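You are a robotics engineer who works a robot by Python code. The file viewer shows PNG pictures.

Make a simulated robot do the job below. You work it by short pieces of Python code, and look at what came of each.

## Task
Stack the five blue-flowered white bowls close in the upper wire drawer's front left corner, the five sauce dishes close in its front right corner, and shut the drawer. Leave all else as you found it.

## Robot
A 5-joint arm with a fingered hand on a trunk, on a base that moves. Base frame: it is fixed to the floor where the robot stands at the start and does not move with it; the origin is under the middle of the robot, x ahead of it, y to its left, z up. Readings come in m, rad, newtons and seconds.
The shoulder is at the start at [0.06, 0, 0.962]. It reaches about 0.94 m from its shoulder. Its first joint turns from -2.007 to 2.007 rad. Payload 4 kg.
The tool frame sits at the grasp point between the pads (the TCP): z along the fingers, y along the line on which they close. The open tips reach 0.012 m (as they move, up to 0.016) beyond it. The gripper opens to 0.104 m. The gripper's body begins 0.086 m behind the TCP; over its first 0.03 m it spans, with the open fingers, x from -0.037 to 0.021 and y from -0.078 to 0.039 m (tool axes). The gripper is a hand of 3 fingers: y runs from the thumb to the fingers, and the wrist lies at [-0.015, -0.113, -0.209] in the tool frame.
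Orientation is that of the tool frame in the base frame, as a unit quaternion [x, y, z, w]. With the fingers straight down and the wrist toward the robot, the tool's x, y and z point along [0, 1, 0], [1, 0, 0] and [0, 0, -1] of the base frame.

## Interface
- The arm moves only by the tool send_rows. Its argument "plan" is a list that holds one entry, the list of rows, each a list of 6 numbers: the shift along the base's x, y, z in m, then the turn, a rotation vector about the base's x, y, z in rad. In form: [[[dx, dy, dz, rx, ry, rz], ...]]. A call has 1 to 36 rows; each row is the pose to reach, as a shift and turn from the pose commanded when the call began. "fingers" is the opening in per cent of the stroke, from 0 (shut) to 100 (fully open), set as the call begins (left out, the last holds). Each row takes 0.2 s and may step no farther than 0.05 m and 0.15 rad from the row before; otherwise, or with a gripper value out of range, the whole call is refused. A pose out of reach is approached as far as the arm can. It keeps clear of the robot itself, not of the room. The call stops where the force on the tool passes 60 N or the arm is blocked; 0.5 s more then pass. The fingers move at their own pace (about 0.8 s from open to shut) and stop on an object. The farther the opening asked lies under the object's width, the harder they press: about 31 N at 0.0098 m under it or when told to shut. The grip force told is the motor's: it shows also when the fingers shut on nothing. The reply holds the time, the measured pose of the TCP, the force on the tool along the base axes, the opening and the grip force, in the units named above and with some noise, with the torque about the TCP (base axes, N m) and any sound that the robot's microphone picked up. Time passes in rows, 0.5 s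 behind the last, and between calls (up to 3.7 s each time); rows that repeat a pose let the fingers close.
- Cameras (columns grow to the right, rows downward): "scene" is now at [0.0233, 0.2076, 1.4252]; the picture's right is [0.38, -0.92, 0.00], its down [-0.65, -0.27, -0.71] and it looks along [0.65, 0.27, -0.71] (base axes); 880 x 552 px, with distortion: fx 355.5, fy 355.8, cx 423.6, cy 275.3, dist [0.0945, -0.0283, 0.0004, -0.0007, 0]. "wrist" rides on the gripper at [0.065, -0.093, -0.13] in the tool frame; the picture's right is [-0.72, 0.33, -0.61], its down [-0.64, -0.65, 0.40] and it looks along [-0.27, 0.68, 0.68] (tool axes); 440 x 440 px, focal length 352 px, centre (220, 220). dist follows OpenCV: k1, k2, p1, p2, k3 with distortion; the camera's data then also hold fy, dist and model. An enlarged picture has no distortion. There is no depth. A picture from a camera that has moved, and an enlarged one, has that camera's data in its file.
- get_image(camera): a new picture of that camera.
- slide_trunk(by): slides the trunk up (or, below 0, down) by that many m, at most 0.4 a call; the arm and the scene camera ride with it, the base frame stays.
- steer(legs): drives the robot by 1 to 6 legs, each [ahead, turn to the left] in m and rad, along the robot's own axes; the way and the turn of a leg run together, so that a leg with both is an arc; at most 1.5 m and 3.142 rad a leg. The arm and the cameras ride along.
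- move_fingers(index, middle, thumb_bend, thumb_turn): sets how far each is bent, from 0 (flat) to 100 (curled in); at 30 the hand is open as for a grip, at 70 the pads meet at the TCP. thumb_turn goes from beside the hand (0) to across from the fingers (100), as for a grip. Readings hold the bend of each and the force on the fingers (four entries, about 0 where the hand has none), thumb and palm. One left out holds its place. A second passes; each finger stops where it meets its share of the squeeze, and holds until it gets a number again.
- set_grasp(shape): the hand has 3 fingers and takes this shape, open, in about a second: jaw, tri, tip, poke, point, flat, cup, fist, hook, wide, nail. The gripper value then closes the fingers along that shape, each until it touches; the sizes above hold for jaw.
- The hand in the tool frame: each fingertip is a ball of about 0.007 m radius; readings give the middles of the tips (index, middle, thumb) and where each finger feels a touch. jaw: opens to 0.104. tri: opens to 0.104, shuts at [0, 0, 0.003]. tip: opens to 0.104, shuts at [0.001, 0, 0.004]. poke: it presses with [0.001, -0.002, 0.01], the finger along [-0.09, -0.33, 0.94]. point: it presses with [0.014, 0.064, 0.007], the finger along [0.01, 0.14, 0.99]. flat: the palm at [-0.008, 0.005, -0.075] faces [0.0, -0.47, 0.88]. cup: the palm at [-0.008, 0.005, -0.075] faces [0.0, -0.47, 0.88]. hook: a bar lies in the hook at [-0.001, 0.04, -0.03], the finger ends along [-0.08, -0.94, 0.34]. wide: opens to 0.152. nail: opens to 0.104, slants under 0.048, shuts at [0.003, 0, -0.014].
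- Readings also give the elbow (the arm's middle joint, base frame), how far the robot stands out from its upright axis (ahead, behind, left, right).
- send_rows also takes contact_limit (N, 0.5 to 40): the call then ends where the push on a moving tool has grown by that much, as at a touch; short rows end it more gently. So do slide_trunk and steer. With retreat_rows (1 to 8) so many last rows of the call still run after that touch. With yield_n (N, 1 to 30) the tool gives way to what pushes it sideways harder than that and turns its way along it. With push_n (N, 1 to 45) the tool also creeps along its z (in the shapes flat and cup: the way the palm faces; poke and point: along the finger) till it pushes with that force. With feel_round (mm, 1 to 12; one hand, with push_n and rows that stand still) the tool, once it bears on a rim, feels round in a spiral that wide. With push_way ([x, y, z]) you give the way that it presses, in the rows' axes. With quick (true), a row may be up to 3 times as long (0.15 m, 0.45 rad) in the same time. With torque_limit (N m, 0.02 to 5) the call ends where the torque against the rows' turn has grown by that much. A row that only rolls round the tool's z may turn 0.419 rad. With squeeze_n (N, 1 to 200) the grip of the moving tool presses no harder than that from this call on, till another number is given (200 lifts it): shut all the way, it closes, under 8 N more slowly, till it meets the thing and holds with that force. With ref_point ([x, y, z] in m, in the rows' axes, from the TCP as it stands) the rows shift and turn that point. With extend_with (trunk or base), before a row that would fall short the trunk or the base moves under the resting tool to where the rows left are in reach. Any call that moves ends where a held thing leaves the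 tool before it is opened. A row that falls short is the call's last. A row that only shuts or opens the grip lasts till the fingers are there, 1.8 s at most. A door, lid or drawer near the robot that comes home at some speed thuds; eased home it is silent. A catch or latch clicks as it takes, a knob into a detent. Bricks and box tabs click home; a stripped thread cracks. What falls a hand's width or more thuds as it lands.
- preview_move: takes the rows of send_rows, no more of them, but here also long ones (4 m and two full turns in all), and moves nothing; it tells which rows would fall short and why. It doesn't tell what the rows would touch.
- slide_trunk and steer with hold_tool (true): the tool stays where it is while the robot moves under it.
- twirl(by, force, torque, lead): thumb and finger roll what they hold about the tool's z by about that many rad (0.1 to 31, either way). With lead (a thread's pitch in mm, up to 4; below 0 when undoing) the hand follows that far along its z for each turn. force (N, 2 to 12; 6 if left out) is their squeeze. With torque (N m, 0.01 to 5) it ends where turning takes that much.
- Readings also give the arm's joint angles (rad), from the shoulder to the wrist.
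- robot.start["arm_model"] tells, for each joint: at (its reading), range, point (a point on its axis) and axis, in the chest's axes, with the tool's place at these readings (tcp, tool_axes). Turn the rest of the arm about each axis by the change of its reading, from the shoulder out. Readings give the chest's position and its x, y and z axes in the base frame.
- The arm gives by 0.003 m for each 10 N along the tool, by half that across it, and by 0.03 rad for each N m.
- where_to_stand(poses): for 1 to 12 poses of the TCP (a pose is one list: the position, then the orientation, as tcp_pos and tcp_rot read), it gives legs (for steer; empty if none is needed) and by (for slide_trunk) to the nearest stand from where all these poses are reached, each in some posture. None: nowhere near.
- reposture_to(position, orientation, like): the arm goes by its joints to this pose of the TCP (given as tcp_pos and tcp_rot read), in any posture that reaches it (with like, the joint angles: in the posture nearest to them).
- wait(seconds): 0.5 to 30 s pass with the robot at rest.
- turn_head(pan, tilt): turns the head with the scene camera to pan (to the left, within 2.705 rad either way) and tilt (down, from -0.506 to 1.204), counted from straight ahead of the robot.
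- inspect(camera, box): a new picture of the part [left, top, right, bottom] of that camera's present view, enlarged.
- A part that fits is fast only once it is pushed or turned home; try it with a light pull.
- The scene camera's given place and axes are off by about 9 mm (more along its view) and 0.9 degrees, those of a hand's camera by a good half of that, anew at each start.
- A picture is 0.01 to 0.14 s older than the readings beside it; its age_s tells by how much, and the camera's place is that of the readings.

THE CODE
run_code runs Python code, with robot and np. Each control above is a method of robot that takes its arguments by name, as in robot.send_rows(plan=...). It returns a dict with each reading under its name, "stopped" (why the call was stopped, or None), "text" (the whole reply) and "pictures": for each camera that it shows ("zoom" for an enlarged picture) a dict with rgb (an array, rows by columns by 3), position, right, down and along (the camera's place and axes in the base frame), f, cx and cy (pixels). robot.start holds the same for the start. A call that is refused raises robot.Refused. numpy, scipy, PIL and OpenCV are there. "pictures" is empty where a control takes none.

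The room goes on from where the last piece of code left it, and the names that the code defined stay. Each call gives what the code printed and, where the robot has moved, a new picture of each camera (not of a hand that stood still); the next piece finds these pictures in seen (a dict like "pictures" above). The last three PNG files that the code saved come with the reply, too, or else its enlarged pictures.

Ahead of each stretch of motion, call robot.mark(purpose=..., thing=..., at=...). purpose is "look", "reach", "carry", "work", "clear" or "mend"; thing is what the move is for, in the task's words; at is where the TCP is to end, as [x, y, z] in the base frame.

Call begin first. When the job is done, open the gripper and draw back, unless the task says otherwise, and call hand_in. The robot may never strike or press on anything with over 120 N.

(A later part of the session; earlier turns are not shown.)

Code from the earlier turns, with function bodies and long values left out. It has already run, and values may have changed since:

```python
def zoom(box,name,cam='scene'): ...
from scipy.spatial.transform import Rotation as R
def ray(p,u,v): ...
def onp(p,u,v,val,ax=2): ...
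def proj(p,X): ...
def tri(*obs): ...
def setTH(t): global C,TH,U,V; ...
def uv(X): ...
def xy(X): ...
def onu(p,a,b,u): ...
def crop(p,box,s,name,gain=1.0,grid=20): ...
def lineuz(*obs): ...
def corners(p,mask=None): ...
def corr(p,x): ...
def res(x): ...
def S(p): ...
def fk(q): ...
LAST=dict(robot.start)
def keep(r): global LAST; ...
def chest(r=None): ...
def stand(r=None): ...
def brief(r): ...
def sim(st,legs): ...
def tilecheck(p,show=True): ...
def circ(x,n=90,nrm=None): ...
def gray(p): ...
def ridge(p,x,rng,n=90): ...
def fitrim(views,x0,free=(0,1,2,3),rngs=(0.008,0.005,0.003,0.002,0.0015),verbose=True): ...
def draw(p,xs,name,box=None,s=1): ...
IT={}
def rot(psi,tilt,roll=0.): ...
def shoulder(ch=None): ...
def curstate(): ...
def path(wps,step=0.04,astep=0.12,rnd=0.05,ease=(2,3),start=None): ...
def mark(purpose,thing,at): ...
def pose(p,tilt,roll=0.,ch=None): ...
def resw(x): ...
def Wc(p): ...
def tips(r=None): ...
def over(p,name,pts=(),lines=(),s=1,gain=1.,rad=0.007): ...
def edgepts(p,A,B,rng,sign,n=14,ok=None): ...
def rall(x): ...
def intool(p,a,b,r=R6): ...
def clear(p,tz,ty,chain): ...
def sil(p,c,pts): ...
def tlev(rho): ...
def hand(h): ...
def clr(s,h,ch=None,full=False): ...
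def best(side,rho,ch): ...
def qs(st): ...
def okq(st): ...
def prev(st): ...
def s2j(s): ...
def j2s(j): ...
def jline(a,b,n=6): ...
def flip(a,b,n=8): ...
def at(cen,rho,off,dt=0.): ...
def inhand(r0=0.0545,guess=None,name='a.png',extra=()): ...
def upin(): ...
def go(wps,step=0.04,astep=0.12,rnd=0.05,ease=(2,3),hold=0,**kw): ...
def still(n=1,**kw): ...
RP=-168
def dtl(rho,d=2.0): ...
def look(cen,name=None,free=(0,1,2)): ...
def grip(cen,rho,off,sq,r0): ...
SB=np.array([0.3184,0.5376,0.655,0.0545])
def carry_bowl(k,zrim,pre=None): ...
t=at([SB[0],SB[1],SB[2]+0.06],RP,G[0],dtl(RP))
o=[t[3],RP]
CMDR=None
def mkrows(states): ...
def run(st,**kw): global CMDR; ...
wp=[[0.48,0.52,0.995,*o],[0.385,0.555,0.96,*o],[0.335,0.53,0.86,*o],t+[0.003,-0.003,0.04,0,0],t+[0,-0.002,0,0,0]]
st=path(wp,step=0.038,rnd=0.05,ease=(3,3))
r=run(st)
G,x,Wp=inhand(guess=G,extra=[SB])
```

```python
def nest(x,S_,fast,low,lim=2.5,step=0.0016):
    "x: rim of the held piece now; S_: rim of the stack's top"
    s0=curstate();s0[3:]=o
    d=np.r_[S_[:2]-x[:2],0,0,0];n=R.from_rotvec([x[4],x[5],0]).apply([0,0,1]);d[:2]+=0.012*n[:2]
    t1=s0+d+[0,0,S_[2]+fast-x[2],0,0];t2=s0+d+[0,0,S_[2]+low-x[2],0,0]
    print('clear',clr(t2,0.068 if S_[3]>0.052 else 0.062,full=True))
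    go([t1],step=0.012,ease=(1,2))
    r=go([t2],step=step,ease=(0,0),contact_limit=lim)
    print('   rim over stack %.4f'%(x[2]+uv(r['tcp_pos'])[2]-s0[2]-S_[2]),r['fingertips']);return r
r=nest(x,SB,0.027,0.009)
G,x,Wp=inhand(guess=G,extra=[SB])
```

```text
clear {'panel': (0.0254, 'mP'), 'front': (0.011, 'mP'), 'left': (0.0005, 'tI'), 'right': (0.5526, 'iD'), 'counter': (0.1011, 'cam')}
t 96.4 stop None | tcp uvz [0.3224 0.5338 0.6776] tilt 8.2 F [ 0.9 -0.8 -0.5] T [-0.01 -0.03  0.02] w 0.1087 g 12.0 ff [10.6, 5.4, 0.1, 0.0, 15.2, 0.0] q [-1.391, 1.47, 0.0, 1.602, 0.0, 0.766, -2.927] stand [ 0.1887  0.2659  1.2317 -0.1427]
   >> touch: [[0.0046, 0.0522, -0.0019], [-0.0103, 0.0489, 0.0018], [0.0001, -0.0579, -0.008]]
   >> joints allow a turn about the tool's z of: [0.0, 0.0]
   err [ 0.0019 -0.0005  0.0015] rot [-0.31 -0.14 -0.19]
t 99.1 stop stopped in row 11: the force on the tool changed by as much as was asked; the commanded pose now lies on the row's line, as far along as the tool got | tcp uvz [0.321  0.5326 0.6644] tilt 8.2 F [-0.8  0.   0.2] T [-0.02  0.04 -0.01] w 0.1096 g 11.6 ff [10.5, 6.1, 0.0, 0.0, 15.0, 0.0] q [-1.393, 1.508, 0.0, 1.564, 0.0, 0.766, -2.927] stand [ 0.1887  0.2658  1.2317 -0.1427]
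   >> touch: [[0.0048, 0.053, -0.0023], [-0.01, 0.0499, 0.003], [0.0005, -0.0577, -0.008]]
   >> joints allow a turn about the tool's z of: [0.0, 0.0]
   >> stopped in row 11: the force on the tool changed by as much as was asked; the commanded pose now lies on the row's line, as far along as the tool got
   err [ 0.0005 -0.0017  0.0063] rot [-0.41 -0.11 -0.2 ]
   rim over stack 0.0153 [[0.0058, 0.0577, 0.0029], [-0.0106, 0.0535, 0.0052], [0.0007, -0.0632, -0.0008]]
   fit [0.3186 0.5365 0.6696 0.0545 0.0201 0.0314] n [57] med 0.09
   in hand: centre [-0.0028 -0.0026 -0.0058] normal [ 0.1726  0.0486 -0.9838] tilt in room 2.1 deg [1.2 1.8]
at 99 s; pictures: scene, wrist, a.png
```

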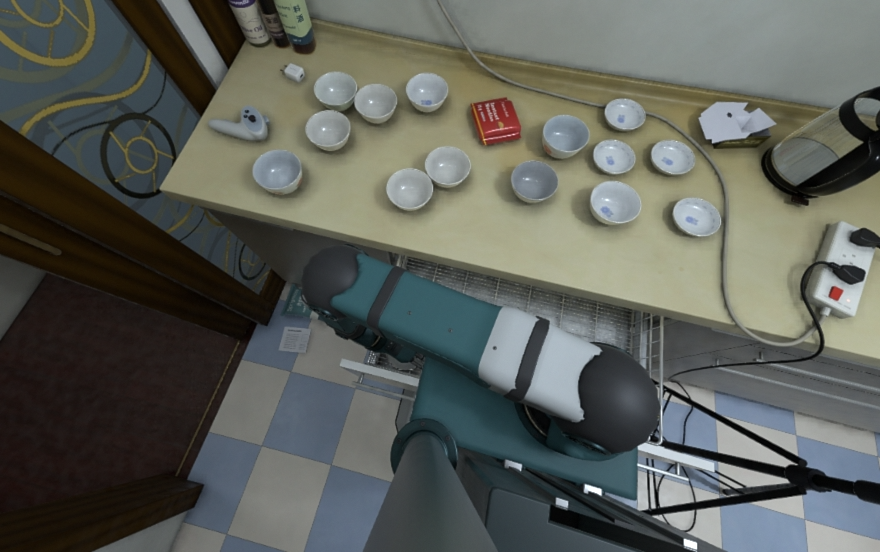

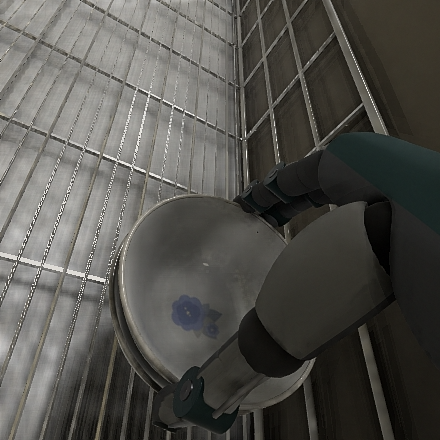

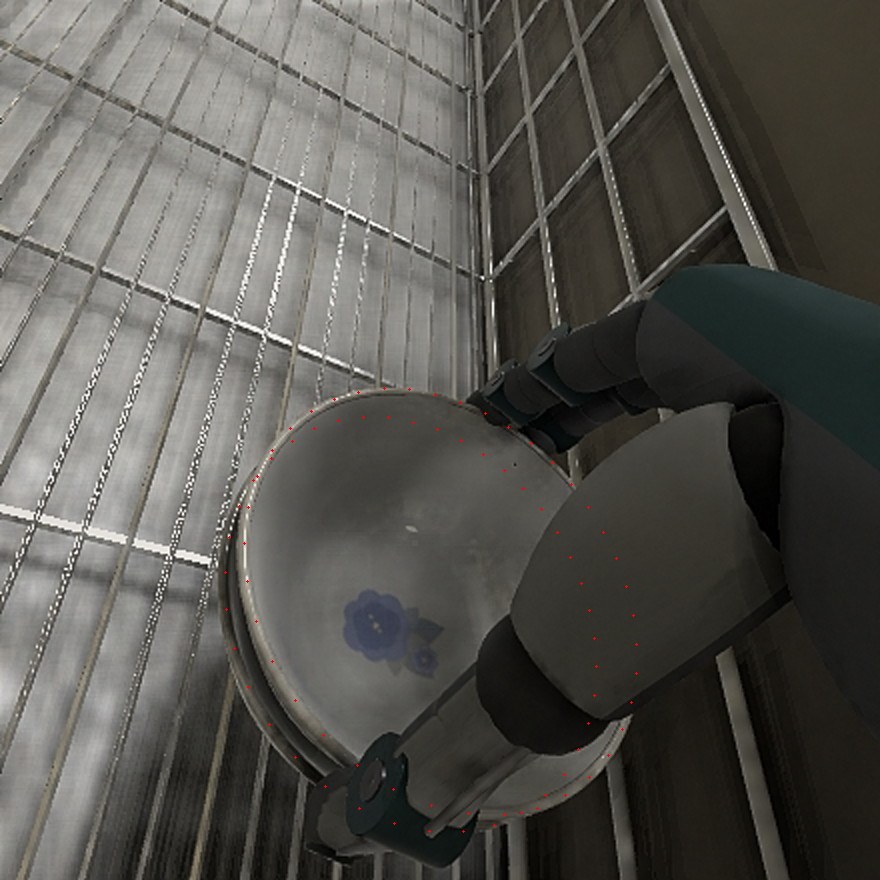

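```python
OFFB=np.array([-0.001,-0.001,-0.009])
def leave(k,thing='blue-flowered bowl',f=81):
    s0=curstate();s0[3:]=o
    mark('clear','%s %d'%(thing,k),s0+[0,0,0.06,0,0])
    r=still(1,fingers=f);return s0
s0=leave(2)
b=IT['B3']+[-0.0005,0.003,0,0];g=at(b,RP,OFFB,dtl(RP))
mark('reach','blue-flowered bowl 3',g)
wp=[s0+[0.001,0,0.03,0,0],s0+[0.008,-0.004,0.10,0,0],[0.345,0.54,0.87,*o],[0.40,0.55,0.985,*o],[0.57,0.42,1.005,*o],g+[-0.01,0.015,0.07,0,0],g+[0,0,0.032,0,0]]
st=path(wp,step=0.045,rnd=0.05,ease=(4,3));print(len(st),min(clr(s,0.069) for s in st))
run(st)
x=look(b,'a.png')
Zs=S(zoom([355,310,455,385],'z.png'))
xs=fitrim([Zs],np.r_[SB[0],SB[1]-0.003,0.668,0.0545],free=(0,1,2),rngs=(0.004,0.002,0.001))
```

```text
t 101.1 stop None | tcp uvz [0.3192 0.5335 0.6642] tilt 8.3 F [-0.5 -0.   0.5] T [ 0.03 -0.05 -0.01] w 0.1227 g 0.0 ff [0.0, 0.0, 0.0, 0.0, 0.0, 0.0] q [-1.398, 1.51, 0.0, 1.562, 0.0, 0.766, -2.922] stand [ 0.1886  0.2658  1.2317 -0.1427]
   >> mean force: [-0.03, -0.04, -0.1]
   >> joints allow a turn about the tool's z of: [0.0, 0.0]
24 0.0006
t 107.1 stop None | tcp uvz [0.7315 0.1342 0.9626] tilt 8.0 F [-0.1  0.1 -0.6] T [-0.02 -0.03  0.02] w 0.1227 g 0.0 ff [0.0, 0.0, 0.0, 0.0, 0.0, 0.0] q [0.218, 1.11, 0.0, 1.112, 0.0, 1.611, -2.925] stand [ 0.1888  0.2655  1.2317 -0.1482]
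   >> joints allow a turn about the tool's z of: [0.0, 0.0]
   err [ 0.0008  0.0001 -0.0004] rot [-0.21 -0.06 -0.13]
   fit [0.7322 0.1344 0.9418 0.0545] n [62] med 0.08
   vs expected [-0.0005 -0.0012  0.0021]
   fit [0.3201 0.5344 0.6684 0.0545] n [90] med 0.1
at 107 s; pictures: scene, wrist, a.png, z.png
```

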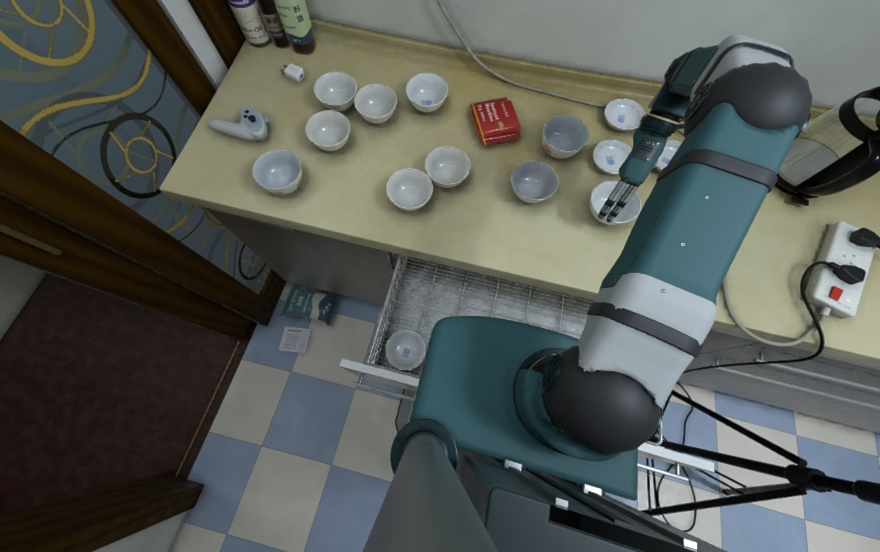

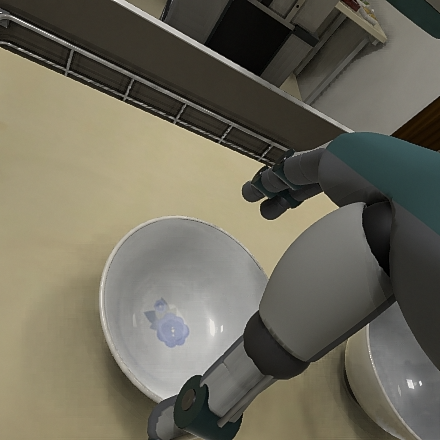

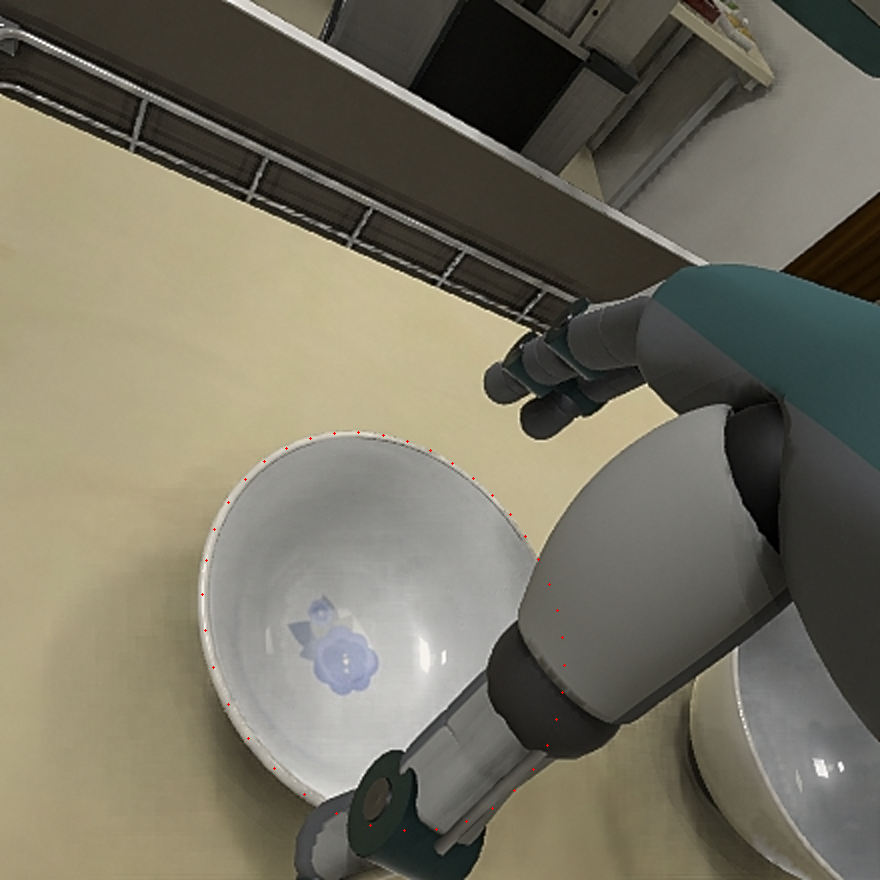

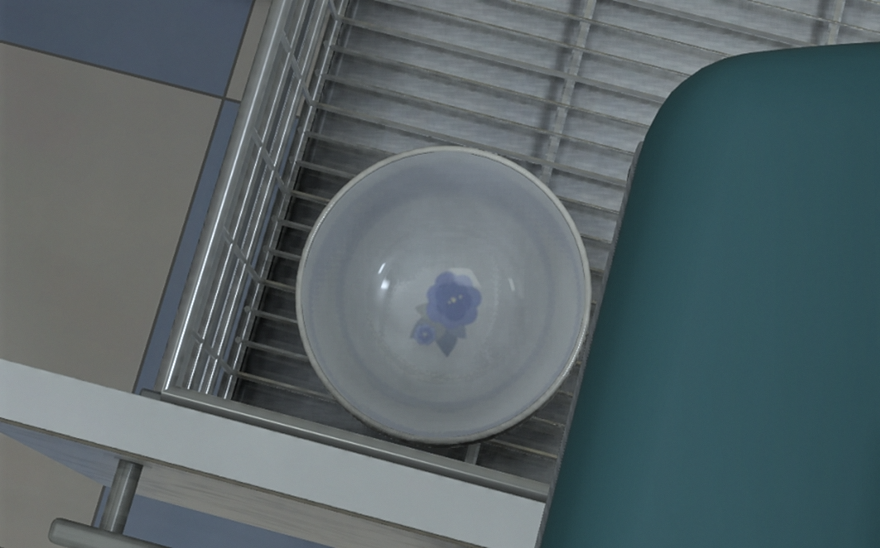

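```python
G,x,Wp=grip([0.7324,0.1348,0.9405],RP,OFFB,12,0.0545)
assert LAST['grip_force']>9 and LAST['width']>0.09 and min(LAST['finger forces'][i] for i in(0,1,4))>2
SB[2]=0.6685
def carry_bowl(k,pre):
    t=at([SB[0],SB[1],SB[2]+0.06],RP,G[0],dtl(RP))
    mark('carry','blue-flowered bowl %d'%k,t-[0,0,0.045,0,0])
    wp=pre+[[0.385,0.555,0.96,*o],[0.335,0.53,0.87,*o],t+[0.003,-0.003,0.04,0,0],t+[0,-0.002,0,0,0]]
    st=path(wp,step=0.038,rnd=0.05,ease=(4,3));print(len(st),min(clr(s,0.064) for s in st))
    return run(st)
s0=curstate();s0[3:]=o
r=carry_bowl(3,[s0+[0,0,0.06,0,0],[0.62,0.28,1.015,*o],[0.49,0.50,1.0,*o]]);print(r['fingertips'])
G,x,Wp=inhand(guess=G,extra=[SB])
```

```text
t 108.3 stop None | tcp uvz [0.7287 0.1341 0.9317] tilt 8.1 F [-0.4 -0.1 -0.2] T [-0.02 -0.04  0.02] w 0.1227 g 0.0 ff [0.1, 0.1, 0.0, 0.1, 0.0, 0.1] q [0.22, 1.168, 0.0, 1.096, 0.0, 1.569, -2.927] stand [ 0.1889  0.2656  1.2317 -0.1427]
   >> joints allow a turn about the tool's z of: [0.0, 0.0]
   err [-0.0016  0.0008 -0.0001] rot [-0.16  0.09 -0.23]
t 109.4 stop None | tcp uvz [0.7301 0.1342 0.9324] tilt 8.1 F [-0.4 -0.1  0.8] T [0.   0.07 0.  ] w 0.1084 g 0.2 ff [1.3, 0.5, 0.0, 0.0, 0.7, 0.2] q [0.22, 1.168, 0.0, 1.096, 0.0, 1.573, -2.927] stand [ 0.1886  0.2656  1.2317 -0.1427]
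   >> mean force: [-0.09, 0.1, 0.73]
   >> touch: [[0.006, 0.052, -0.006], [-0.0086, 0.0496, 0.0014], [0.0011, -0.0576, -0.0103]]
   >> joints allow a turn about the tool's z of: [0.0, 0.0]
t 110.3 stop None | tcp uvz [0.7305 0.1344 0.9328] tilt 8.3 F [-0.7 -0.2  2.1] T [-0.06 -0.01  0.01] w 0.1069 g 12.0 ff [10.7, 5.3, 0.0, 0.0, 16.5, 0.0] q [0.22, 1.166, 0.0, 1.098, 0.0, 1.571, -2.927] stand [ 0.1887  0.2656  1.2317 -0.1427]
   >> mean force: [0.35, -0.01, 0.58]
   >> touch: [[0.0056, 0.0546, -0.0039], [-0.0096, 0.0502, 0.0018], [0.0005, -0.0573, -0.0087]]
   >> joints allow a turn about the tool's z of: [0.0, 0.0]
[[0.0063, 0.06, 0.0016], [-0.0114, 0.054, 0.0044], [0.0017, -0.0624, -0.0004]]
   fit [0.7296 0.1366 0.9394 0.0545 0.0068 0.0048] n [59] med 0.07
   in hand: centre [-0.0008  0.0019 -0.0068] normal [ 0.1444  0.0291 -0.9891] tilt in room 0.5 deg [0.4 0.3]
26 0.0022
t 115.8 stop None | tcp uvz [0.3205 0.5369 0.721 ] tilt 8.3 F [ 0.  -0.9 -2. ] T [0.03 0.01 0.02] w 0.1065 g 11.5 ff [9.9, 6.0, 0.0, 0.1, 15.0, 0.0] q [-1.396, 1.344, 0.0, 1.714, 0.0, 0.78, -2.923] stand [ 0.1888  0.2658  1.2317 -0.1427]
   >> touch: [[0.0059, 0.0527, -0.0012], [-0.0103, 0.0489, 0.0029], [-0.0002, -0.056, -0.008]]
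   >> joints allow a turn about the tool's z of: [0.0, 0.0]
   err [-0.0001  0.0003 -0.0008] rot [-0.34 -0.25 -0.29]
[[0.0067, 0.0592, 0.0027], [-0.0114, 0.054, 0.0044], [-0.0008, -0.0638, 0.0001]]
   fit [0.3192 0.5386 0.7264 0.0545 0.0398 0.0795] n [61] med 0.09
   in hand: centre [-0.0011 -0.0009 -0.0056] normal [ 0.2254  0.0483 -0.9731] tilt in room 5.1 deg [2.3 4.6]
at 116 s; pictures: scene, wrist, a.png
```

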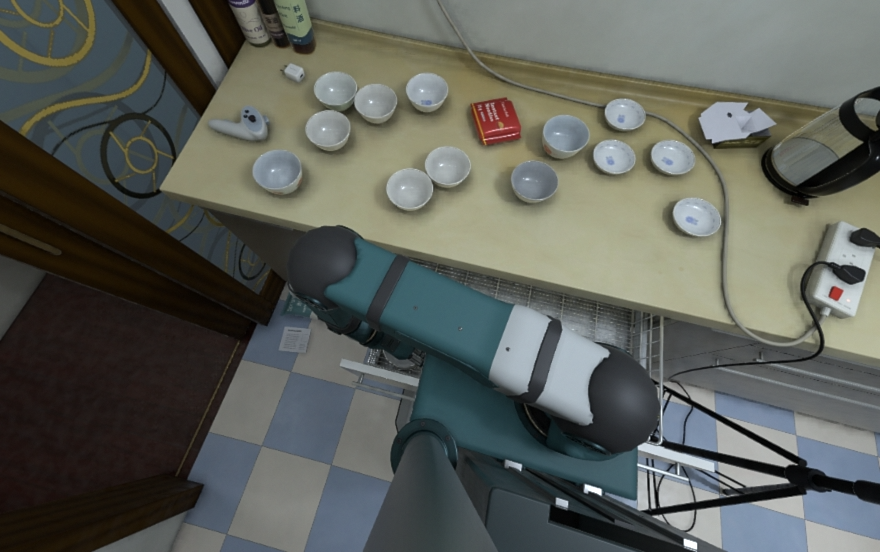

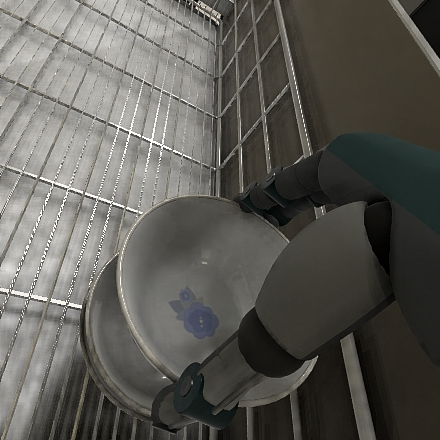

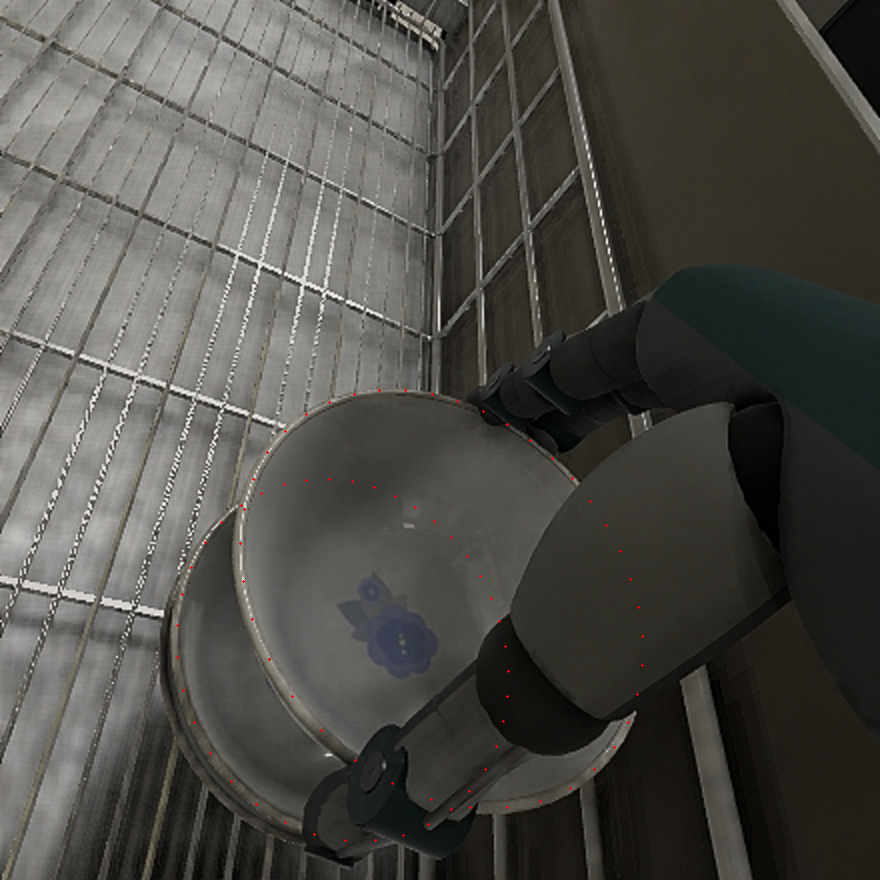

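```python
r=nest(x,SB,0.024,0.009)
G,x,Wp=inhand(guess=G,extra=[SB])
assert r['stopped'] and x[2]-SB[2]<0.02
s0=leave(3)
```

```text
clear {'panel': (0.0255, 'mP'), 'front': (0.0111, 'mP'), 'left': (-0.0006, 'tI'), 'right': (0.5537, 'iD'), 'counter': (0.0981, 'cam')}
t 117.9 stop None | tcp uvz [0.3204 0.5348 0.6861] tilt 8.3 F [ 0.2 -0.3 -1.2] T [-0.01 -0.03  0.02] w 0.1059 g 12.0 ff [11.5, 6.3, 0.0, 0.0, 16.7, 0.1] q [-1.398, 1.442, 0.0, 1.628, 0.0, 0.768, -2.922] stand [ 0.1887  0.2659  1.2317 -0.1427]
   >> touch: [[0.006, 0.0524, -0.0001], [-0.0097, 0.0487, 0.0028], [-0.0001, -0.0579, -0.0081]]
   >> joints allow a turn about the tool's z of: [0.0, 0.0]
   err [-0.0003 -0.0006 -0.001 ] rot [-0.34 -0.25 -0.23]
t 120.0 stop stopped in row 8: the force on the tool changed by as much as was asked; the commanded pose now lies on the row's line, as far along as the tool got | tcp uvz [0.3203 0.5356 0.6793] tilt 8.2 F [ 0.2  0.4 -0.5] T [-0.03  0.02 -0.01] w 0.1058 g 12.4 ff [11.5, 6.6, 0.0, 0.0, 16.6, 0.0] q [-1.395, 1.466, 0.0, 1.6, 0.0, 0.77, -2.925] stand [ 0.1887  0.2659  1.2317 -0.1427]
   >> touch: [[0.0056, 0.0527, 0.0001], [-0.0095, 0.0488, 0.0034], [-0.0007, -0.0586, -0.008]]
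   >> joints allow a turn about the tool's z of: [0.0, 0.0]
   >> stopped in row 8: the force on the tool changed by as much as was asked; the commanded pose now lies on the row's line, as far along as the tool got
   err [-0.0004  0.0002  0.0072] rot [-0.31 -0.14 -0.21]
   rim over stack 0.0162 [[0.0063, 0.0578, 0.0034], [-0.0108, 0.0534, 0.0044], [0.0001, -0.063, -0.0012]]
   fit [0.3191 0.5378 0.6838 0.0545 0.0519 0.0943] n [59] med 0.1
   in hand: centre [-0.0012 -0.0015 -0.0048] normal [ 0.241   0.0546 -0.969 ] tilt in room 6.2 deg [3.  5.4]
t 121.3 stop None | tcp uvz [0.3203 0.5337 0.6754] tilt 8.2 F [-0.4  0.   0.2] T [0.02 0.02 0.  ] w 0.1245 g 0.1 ff [0.1, 0.0, 0.0, 0.1, 0.0, 0.0] q [-1.395, 1.468, 0.0, 1.6, 0.0, 0.768, -2.925] stand [ 0.1887  0.2658  1.2317 -0.1427]
   >> mean force: [0.03, -0.01, -0.4]
   >> joints allow a turn about the tool's z of: [0.0, 0.0]
at 121 s; pictures: scene, wrist, a.png
```

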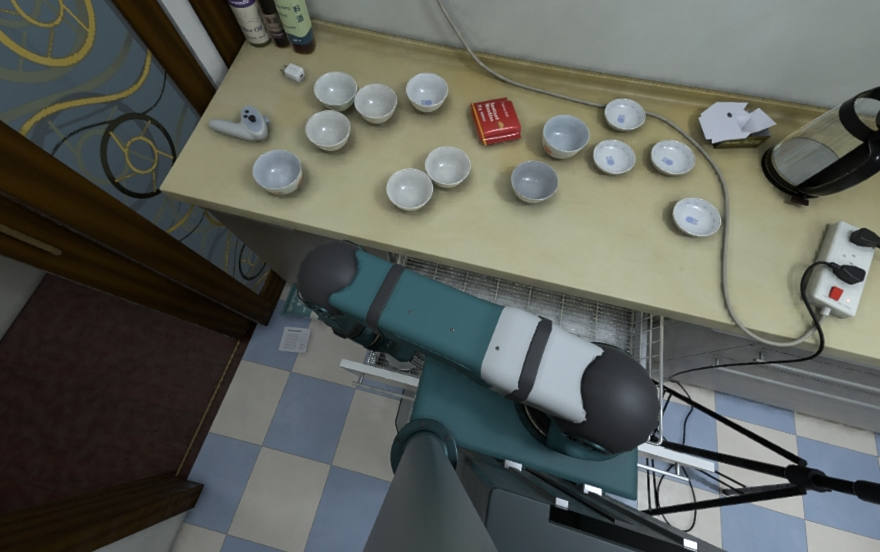

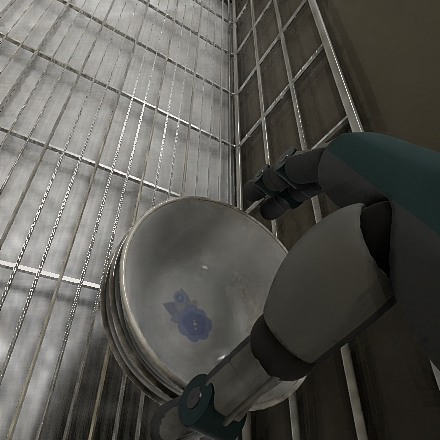

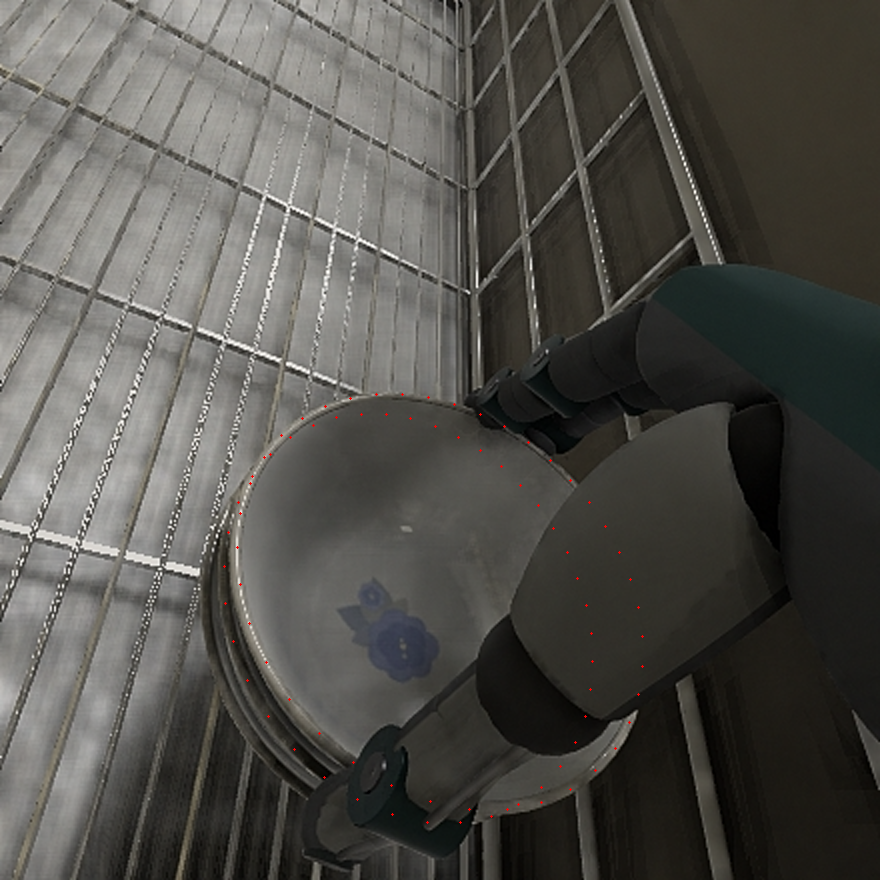

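```python
Wp=Wc(robot.get_image(camera='wrist')['pictures']['wrist'])
xt=fitrim([Wp],np.r_[0.3187,0.5375,0.682,0.0545,0.01,0.02],free=(0,1,2,4,5),rngs=(0.004,0.003,0.002,0.001));print(np.degrees(xt[4:]));draw(Wp,[xt],'a.png',s=2)
```

```text
fit [ 0.3192  0.5384  0.6818  0.0545  0.0458 -0.015 ] n [60] med 0.18
[ 2.6213 -0.8579]
at 121 s; pictures: a.png
```

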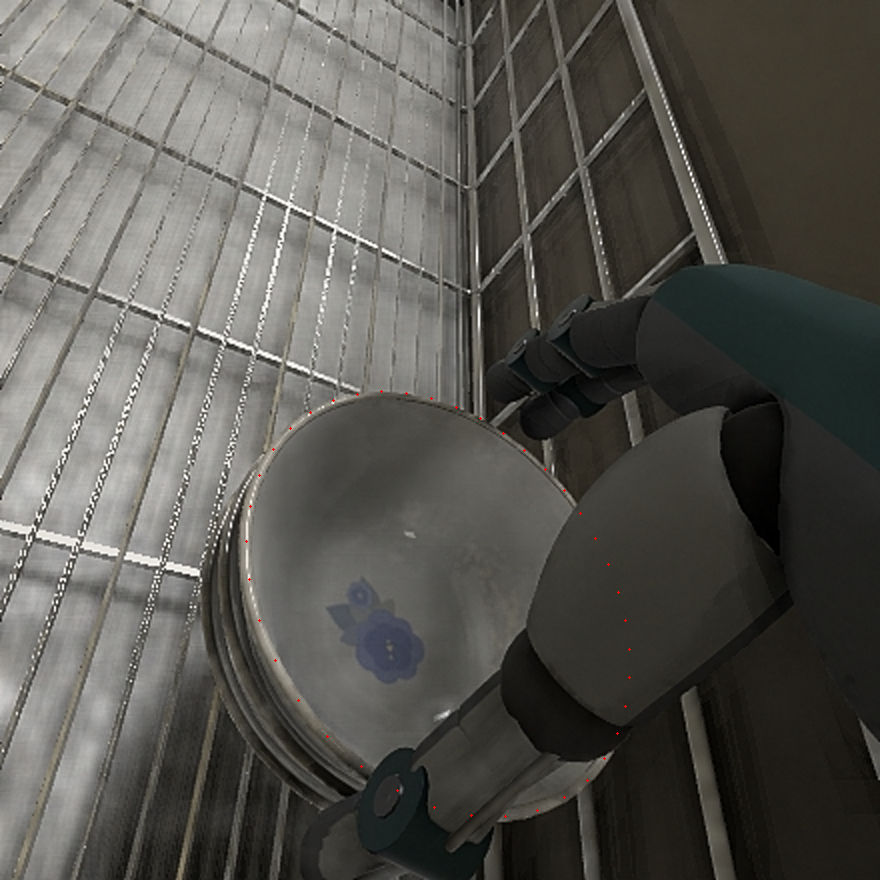

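```python
SB=np.array([0.3188,0.5378,0.682,0.0545])
b=IT['B4']+[0,0.003,0,0];OFFD=np.array([-0.001,-0.001,-0.011]);g=at(b,12,OFFD,0.5);print(g,qs([g,g+[0,0,0.05,0,0]]))
s0=curstate();s0[3:]=o
wp=[s0+[0.001,0,0.03,0,0],s0+[0.008,-0.004,0.10,0,0],[0.345,0.54,0.87,*o]]+flip([0.39,0.55,0.96,-168],[0.92,0.635,1.03,12],10)[1:]+[g+[0,0,0.055,0,0],g+[0,0,0.034,0,0]]
st=path(wp,step=0.049,astep=0.147,rnd=0.04,ease=(2,2));print(len(st),okq(st),min(clr(s,0.069) for s in st[3:]));print(st[::3].round(3))
```

```text
[ 0.9578  0.6435  0.9283  1.1073 12.    ] [[-0.4645  1.4488  0.5235  0.5042  0.6898]
 [-0.4645  1.3313  0.6117  0.5335  0.6844]]
36 True 0.0427
[[   0.321    0.534    0.692  -76.69  -167.809]
 [   0.336    0.534    0.819  -76.607 -168.   ]
 [   0.402    0.551    0.927  -74.638 -157.515]
 [   0.472    0.563    0.971  -70.844 -140.044]
 [   0.529    0.572    0.978  -64.242 -120.913]
 [   0.583    0.581    0.985  -54.359 -102.553]
 [   0.634    0.589    0.992  -42.179  -84.963]
 [   0.686    0.597    0.999  -29.209  -67.514]
 [   0.74     0.606    1.006  -17.097  -49.284]
 [   0.798    0.615    1.014   -7.459  -29.532]
 [   0.861    0.625    1.022   -1.496   -8.138]
 [   0.94     0.639    1.005    0.871   12.   ]]
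at 121 s; pictures: none, as the robot has not moved
```

```python
def lowest(st,h,load=0.):
    "lowest point of hand (and load) over the counter, for each row"
    out=[]
    for s in st:
        Rr=pose(xy(s[:3]),s[3],s[4])[0];H=hand(h)
        if load: H=np.vstack([H,[0,0,load-0.03,0.03]])
        X=(Rr.apply(H[:,:3])+xy(s[:3]))@C.T;m=X[:,0]+H[:,3]>0.52
        out.append((X[m,2]-H[m,3]).min() if m.any() else 9)
    return np.array(out).round(3)
mark('reach','blue-flowered bowl 4',g)
wp=[s0+[0.001,0,0.03,0,0],s0+[0.008,-0.004,0.10,0,0],[0.35,0.55,0.87,*o]]+flip([0.40,0.57,1.03,-168],[0.92,0.635,1.07,12],10)[1:]+[g+[0,0,0.06,0,0],g+[0,0,0.034,0,0]]
st=path(wp,step=0.049,astep=0.147,rnd=0.04,ease=(2,2));print(len(st),okq(st),min(clr(s,0.069) for s in st[3:]));print(lowest(st,0.069))
if len(st)>36:
    st1=path(wp[:2],step=0.035,ease=(2,1),rnd=0.02);run(st1)
    Wp=Wc(robot.get_image(camera='wrist')['pictures']['wrist'])
    xt=fitrim([Wp],np.r_[SB,0.0,0.0],free=(0,1,2,4,5),rngs=(0.003,0.002,0.001));print(np.degrees(xt[4:]))
    st=path(wp[2:],step=0.049,astep=0.147,rnd=0.04,ease=(1,2));print(len(st))
run(st,fingers=84)
x=look(b,'a.png')
```

```text
37 True 0.0448
[9.    9.    9.    9.    9.    9.    9.    1.125 1.164 1.036 1.042 1.048 1.054 1.06  1.065 0.997 0.996 0.996 0.996 0.998 1.001 1.004 1.008 1.012 1.018 1.024
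 1.03  1.037 1.043 1.048 1.053 1.057 1.059 1.042 0.999 0.969 0.953]
t 122.8 stop None | tcp uvz [0.3285 0.5314 0.7787] tilt 8.3 F [-0.6 -0.   1.3] T [-0.01 -0.01  0.02] w 0.1238 g 0.1 ff [0.0, 0.0, 0.0, 0.0, 0.0, 0.0] q [-1.365, 1.175, 0.0, 1.861, 0.0, 0.798, -2.92] stand [ 0.1887  0.2658  1.2317 -0.1427]
   >> joints allow a turn about the tool's z of: [0.0, 0.0]
   err [0.0002 0.0017 0.0033] rot [-0.17 -0.46 -0.35]
   fit [ 0.317   0.5383  0.681   0.0545  0.0459 -0.0053] n [61] med 0.08
[ 2.628  -0.3014]
35
t 130.8 stop None | tcp uvz [0.9573 0.6417 0.9625] tilt 7.4 F [-0.6  0.5  0.2] T [ 0.    0.   -0.02] w 0.1281 g 0.0 ff [0.0, 0.1, 0.0, 0.0, 0.1, 0.0] q [-0.464, 1.358, 0.0, 0.604, 0.0, 0.515, 0.213] stand [ 0.1888  0.2657  1.2317 -0.1427]
   >> joints allow a turn about the tool's z of: [0.0, 0.0]
   err [-0.0005 -0.0017  0.0002] rot [ 0.02  0.02 -0.27]
   fit [0.9568 0.6393 0.9393 0.0545] n [59] med 0.11
   vs expected [-0.0006 -0.0016  0.0002]
at 131 s; pictures: scene, wrist, a.png
```

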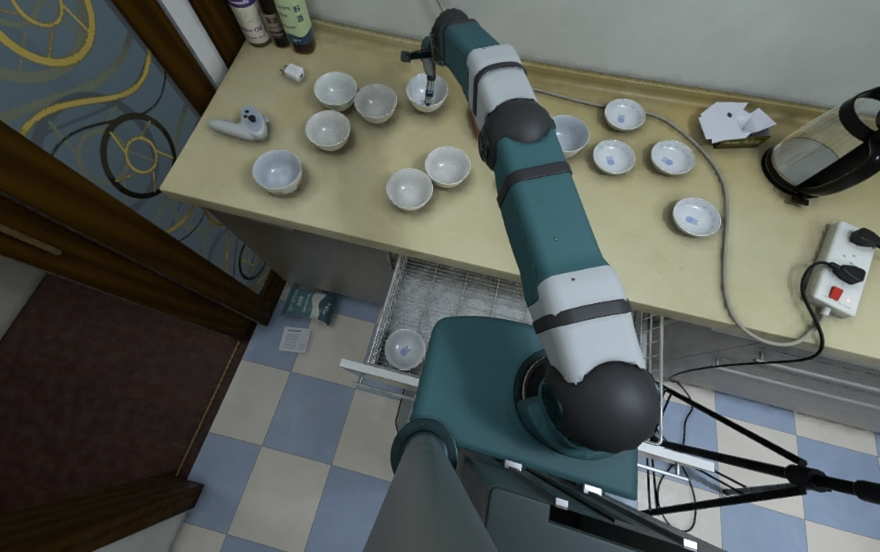

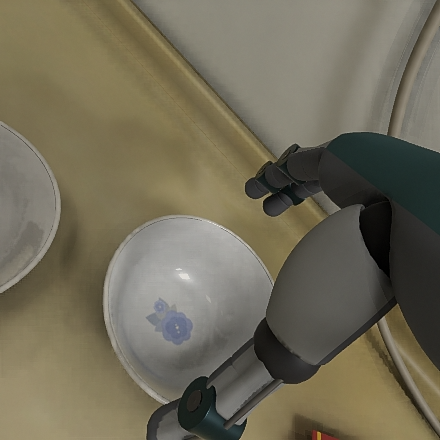

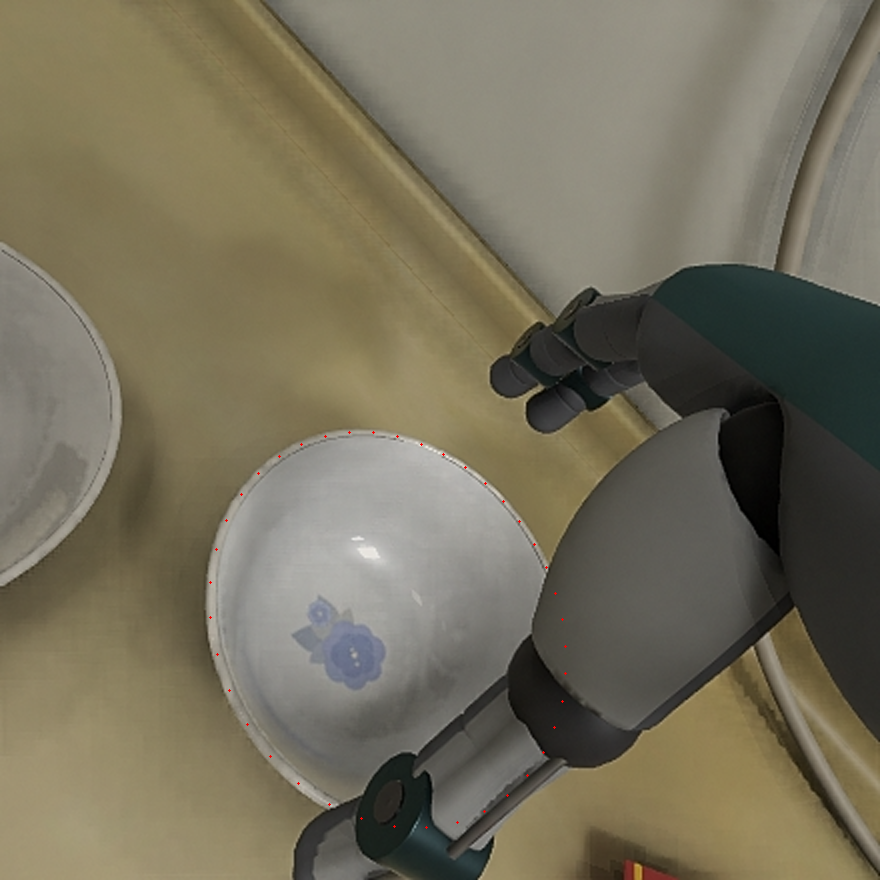

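```python
def grip(cen,rho,off,sq,r0,dt):
    g=at(cen,rho,off,dt);go([g],step=0.014,ease=(0,2))
    r=still(1,fingers=0,squeeze_n=sq)
    if r['grip_force']<0.8*sq or r['finger forces'][4]<0.5*sq: r=still(2)
    print(r['fingertips']);return inhand(r0,guess=(off,upin()))
G,x,Wp=grip([0.957,0.6398,0.9392],12,np.array([-0.001,-0.001,-0.0115]),12,0.0545,0.3)
assert LAST['grip_force']>9 and LAST['width']>0.09 and min(LAST['finger forces'][i] for i in(0,1,4))>2
s0=curstate();s0[3:]=[tlev(12)+0.3,12]
mark('carry','blue-flowered bowl 4',[0.32,0.535,0.685])
r=go([s0+[-0.003,0,0.06,0,0],s0+[-0.04,-0.005,0.125,0,0]],step=0.03,ease=(3,1),rnd=0.04);print(r['fingertips'])
G,x,Wp=inhand(guess=G)
```

```text
t 132.0 stop None | tcp uvz [0.9575 0.6434 0.9259] tilt 7.4 F [-0.8  0.5 -0.1] T [ 0.01 -0.03 -0.01] w 0.1281 g 0.0 ff [0.0, 0.1, 0.0, 0.0, 0.0, 0.0] q [-0.464, 1.445, 0.0, 0.534, 0.0, 0.497, 0.215] stand [ 0.1889  0.2657  1.2317 -0.1427]
   >> joints allow a turn about the tool's z of: [0.0, 0.0]
   err [ 0.0002  0.001  -0.002 ] rot [ 0.11 -0.16 -0.22]
t 133.3 stop None | tcp uvz [0.9577 0.6436 0.9262] tilt 7.4 F [ 0.4 -0.2  0.5] T [-0.    0.05 -0.03] w 0.1153 g 0.1 ff [0.0, 0.1, 0.1, 0.0, 0.1, 0.0] q [-0.464, 1.445, 0.0, 0.534, 0.0, 0.497, 0.213] stand [ 0.1889  0.2657  1.2317 -0.1427]
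   >> mean force: [0.23, -0.04, 0.01]
   >> joints allow a turn about the tool's z of: [0.0, 0.0]
t 134.5 stop None | tcp uvz [0.9581 0.6433 0.927 ] tilt 7.6 F [ 0.6 -0.9  2.4] T [ 0.02  0.04 -0.01] w 0.1083 g 11.9 ff [6.8, 6.9, 0.0, 0.0, 12.7, 0.0] q [-0.466, 1.445, 0.0, 0.529, 0.0, 0.501, 0.215] stand [ 0.1887  0.2657  1.2317 -0.1427]
   >> mean force: [-0.28, -0.23, 0.53]
   >> touch: [[0.0063, 0.0543, -0.0112], [-0.0096, 0.0482, 0.0021], [0.001, -0.0562, -0.0119]]
   >> joints allow a turn about the tool's z of: [0.0, 0.0]
[[0.0057, 0.0593, 0.0011], [-0.012, 0.0519, 0.004], [0.0009, -0.0624, 0.0005]]
   fit [ 0.957   0.642   0.9393  0.0545 -0.0062 -0.001 ] n [58] med 0.09
   in hand: centre [ 0.0006 -0.0013 -0.0124] normal [ 0.1376  0.01   -0.9904] tilt in room 0.4 deg [-0.4 -0.1]
t 136.3 stop None | tcp uvz [0.9197 0.6395 1.0514] tilt 7.7 F [-0.7 -0.3 -0.4] T [-0.02  0.02 -0.02] w 0.1082 g 12.2 ff [7.0, 7.9, 0.0, 0.0, 14.1, 0.0] q [-0.482, 1.018, 0.0, 1.009, 0.0, 0.445, 0.222] stand [ 0.1888  0.2657  1.2317 -0.1427]
   >> touch: [[0.0075, 0.0538, -0.0106], [-0.0109, 0.049, 0.0018], [-0.0002, -0.0564, -0.0114]]
   >> joints allow a turn about the tool's z of: [0.0, 0.0]
   err [ 0.0016  0.0011 -0.0006] rot [ 0.45 -0.19 -0.65]
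[[0.0057, 0.0593, 0.0011], [-0.0104, 0.0529, 0.0037], [-0.0011, -0.0607, -0.0001]]
   fit [ 0.9182  0.6355  1.0646  0.0545 -0.0351 -0.0133] n [59] med 0.11
   in hand: centre [-0.0015 -0.0025 -0.0136] normal [ 0.1712  0.0084 -0.9852] tilt in room 2.2 deg [-2.  -0.8]
at 136 s; pictures: scene, wrist, a.png
```

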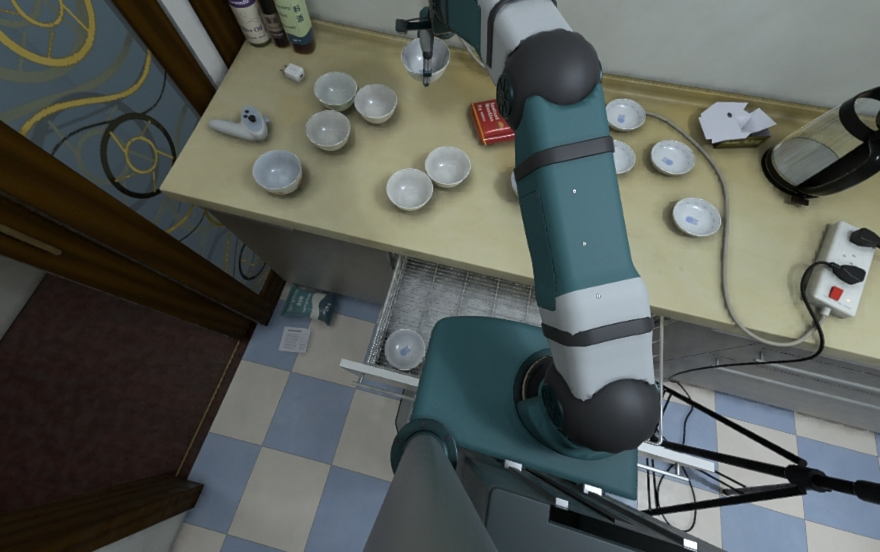

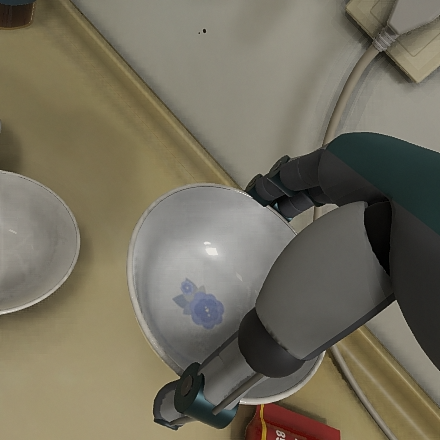

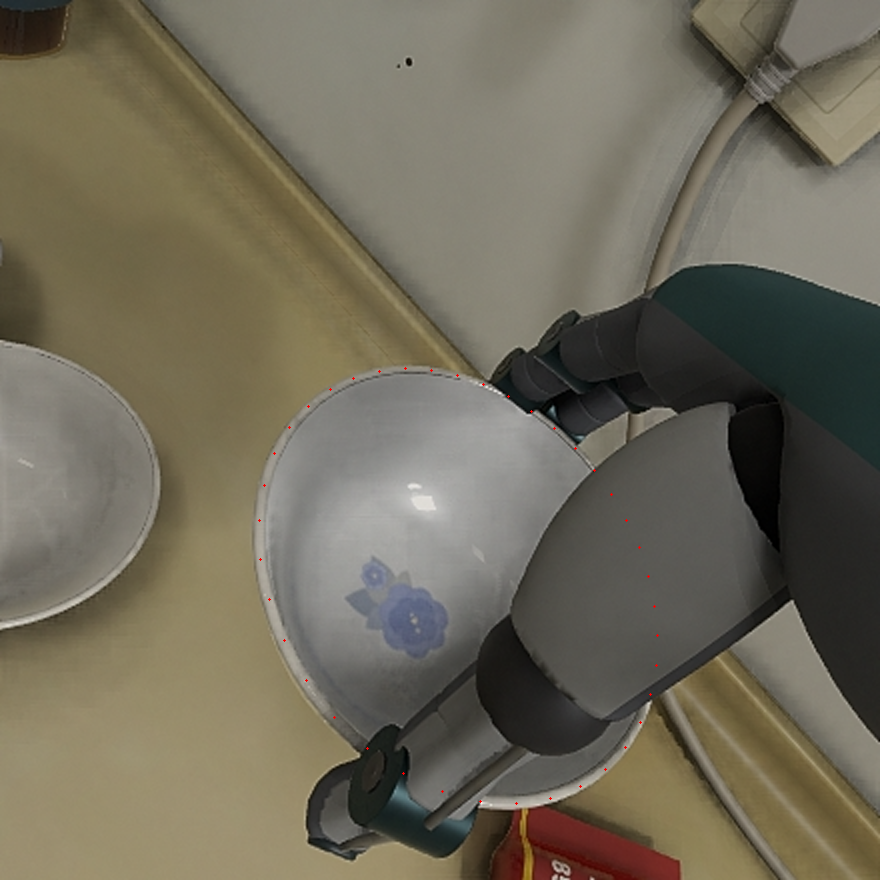

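```python
o=[tlev(RP)-0.3,RP];s0=curstate()
t=at([SB[0],SB[1],SB[2]+0.06],RP,G[0],-0.3)
wp=flip([s0[0],s0[1],1.06,12],[0.385,0.56,1.02,RP],10)[1:]+[[0.345,0.54,0.90,*o]]
st=path(wp,step=0.045,astep=0.14,rnd=0.04,ease=(1,1));print(len(st),lowest(st,0.064,0.05).min(),min(clr(s,0.064) for s in st))
r=run(st)
r=go([t+[0.006,-0.004,0.06,0,0],t+[0,-0.002,0,0,0]],step=0.035,ease=(1,3));print(r['fingertips'])
G,x,Wp=inhand(guess=G,extra=[SB])
```

```text
33 0.981 0.0871
t 143.4 stop None | tcp uvz [0.3436 0.5399 0.8993] tilt 7.9 F [ 0.4  0.9 -1.1] T [0.02 0.03 0.03] w 0.1099 g 12.2 ff [7.0, 7.4, 0.1, 0.0, 13.3, 0.1] q [-1.319, 0.826, 0.0, 2.035, 0.0, 0.946, -2.92] stand [ 0.1888  0.2658  1.2317 -0.1482]
   >> touch: [[0.0063, 0.0535, -0.0114], [-0.0094, 0.0483, 0.0033], [-0.0003, -0.0556, -0.0127]]
   >> joints allow a turn about the tool's z of: [0.0, 0.0]
   err [-0.0014 -0.0001 -0.0007] rot [-0.41 -0.37 -0.24]
t 145.2 stop None | tcp uvz [0.3211 0.5332 0.729 ] tilt 7.7 F [-0.7 -0.3 -2.5] T [0.02 0.06 0.02] w 0.1108 g 11.4 ff [6.9, 6.6, 0.0, 0.1, 12.9, 0.0] q [-1.393, 1.302, 0.0, 1.78, 0.0, 0.723, -2.923] stand [ 0.1888  0.2659  1.2317 -0.1427]
   >> touch: [[0.0067, 0.053, -0.0103], [-0.0102, 0.0476, 0.0028], [0.0012, -0.0576, -0.0138]]
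   >> joints allow a turn about the tool's z of: [0.0, 0.0]
   err [0.0001 0.001  0.0003] rot [-0.2  -0.31 -0.05]
[[0.0056, 0.059, 0.0012], [-0.0119, 0.0522, 0.0041], [0.0008, -0.0621, -0.0018]]
   fit [0.3186 0.5345 0.7424 0.0545 0.0081 0.001 ] n [61] med 0.07
   in hand: centre [-0.001  -0.0002 -0.0136] normal [ 0.1377  0.0138 -0.9904] tilt in room 0.5 deg [0.5 0.1]
at 145 s; pictures: scene, wrist, a.png
```

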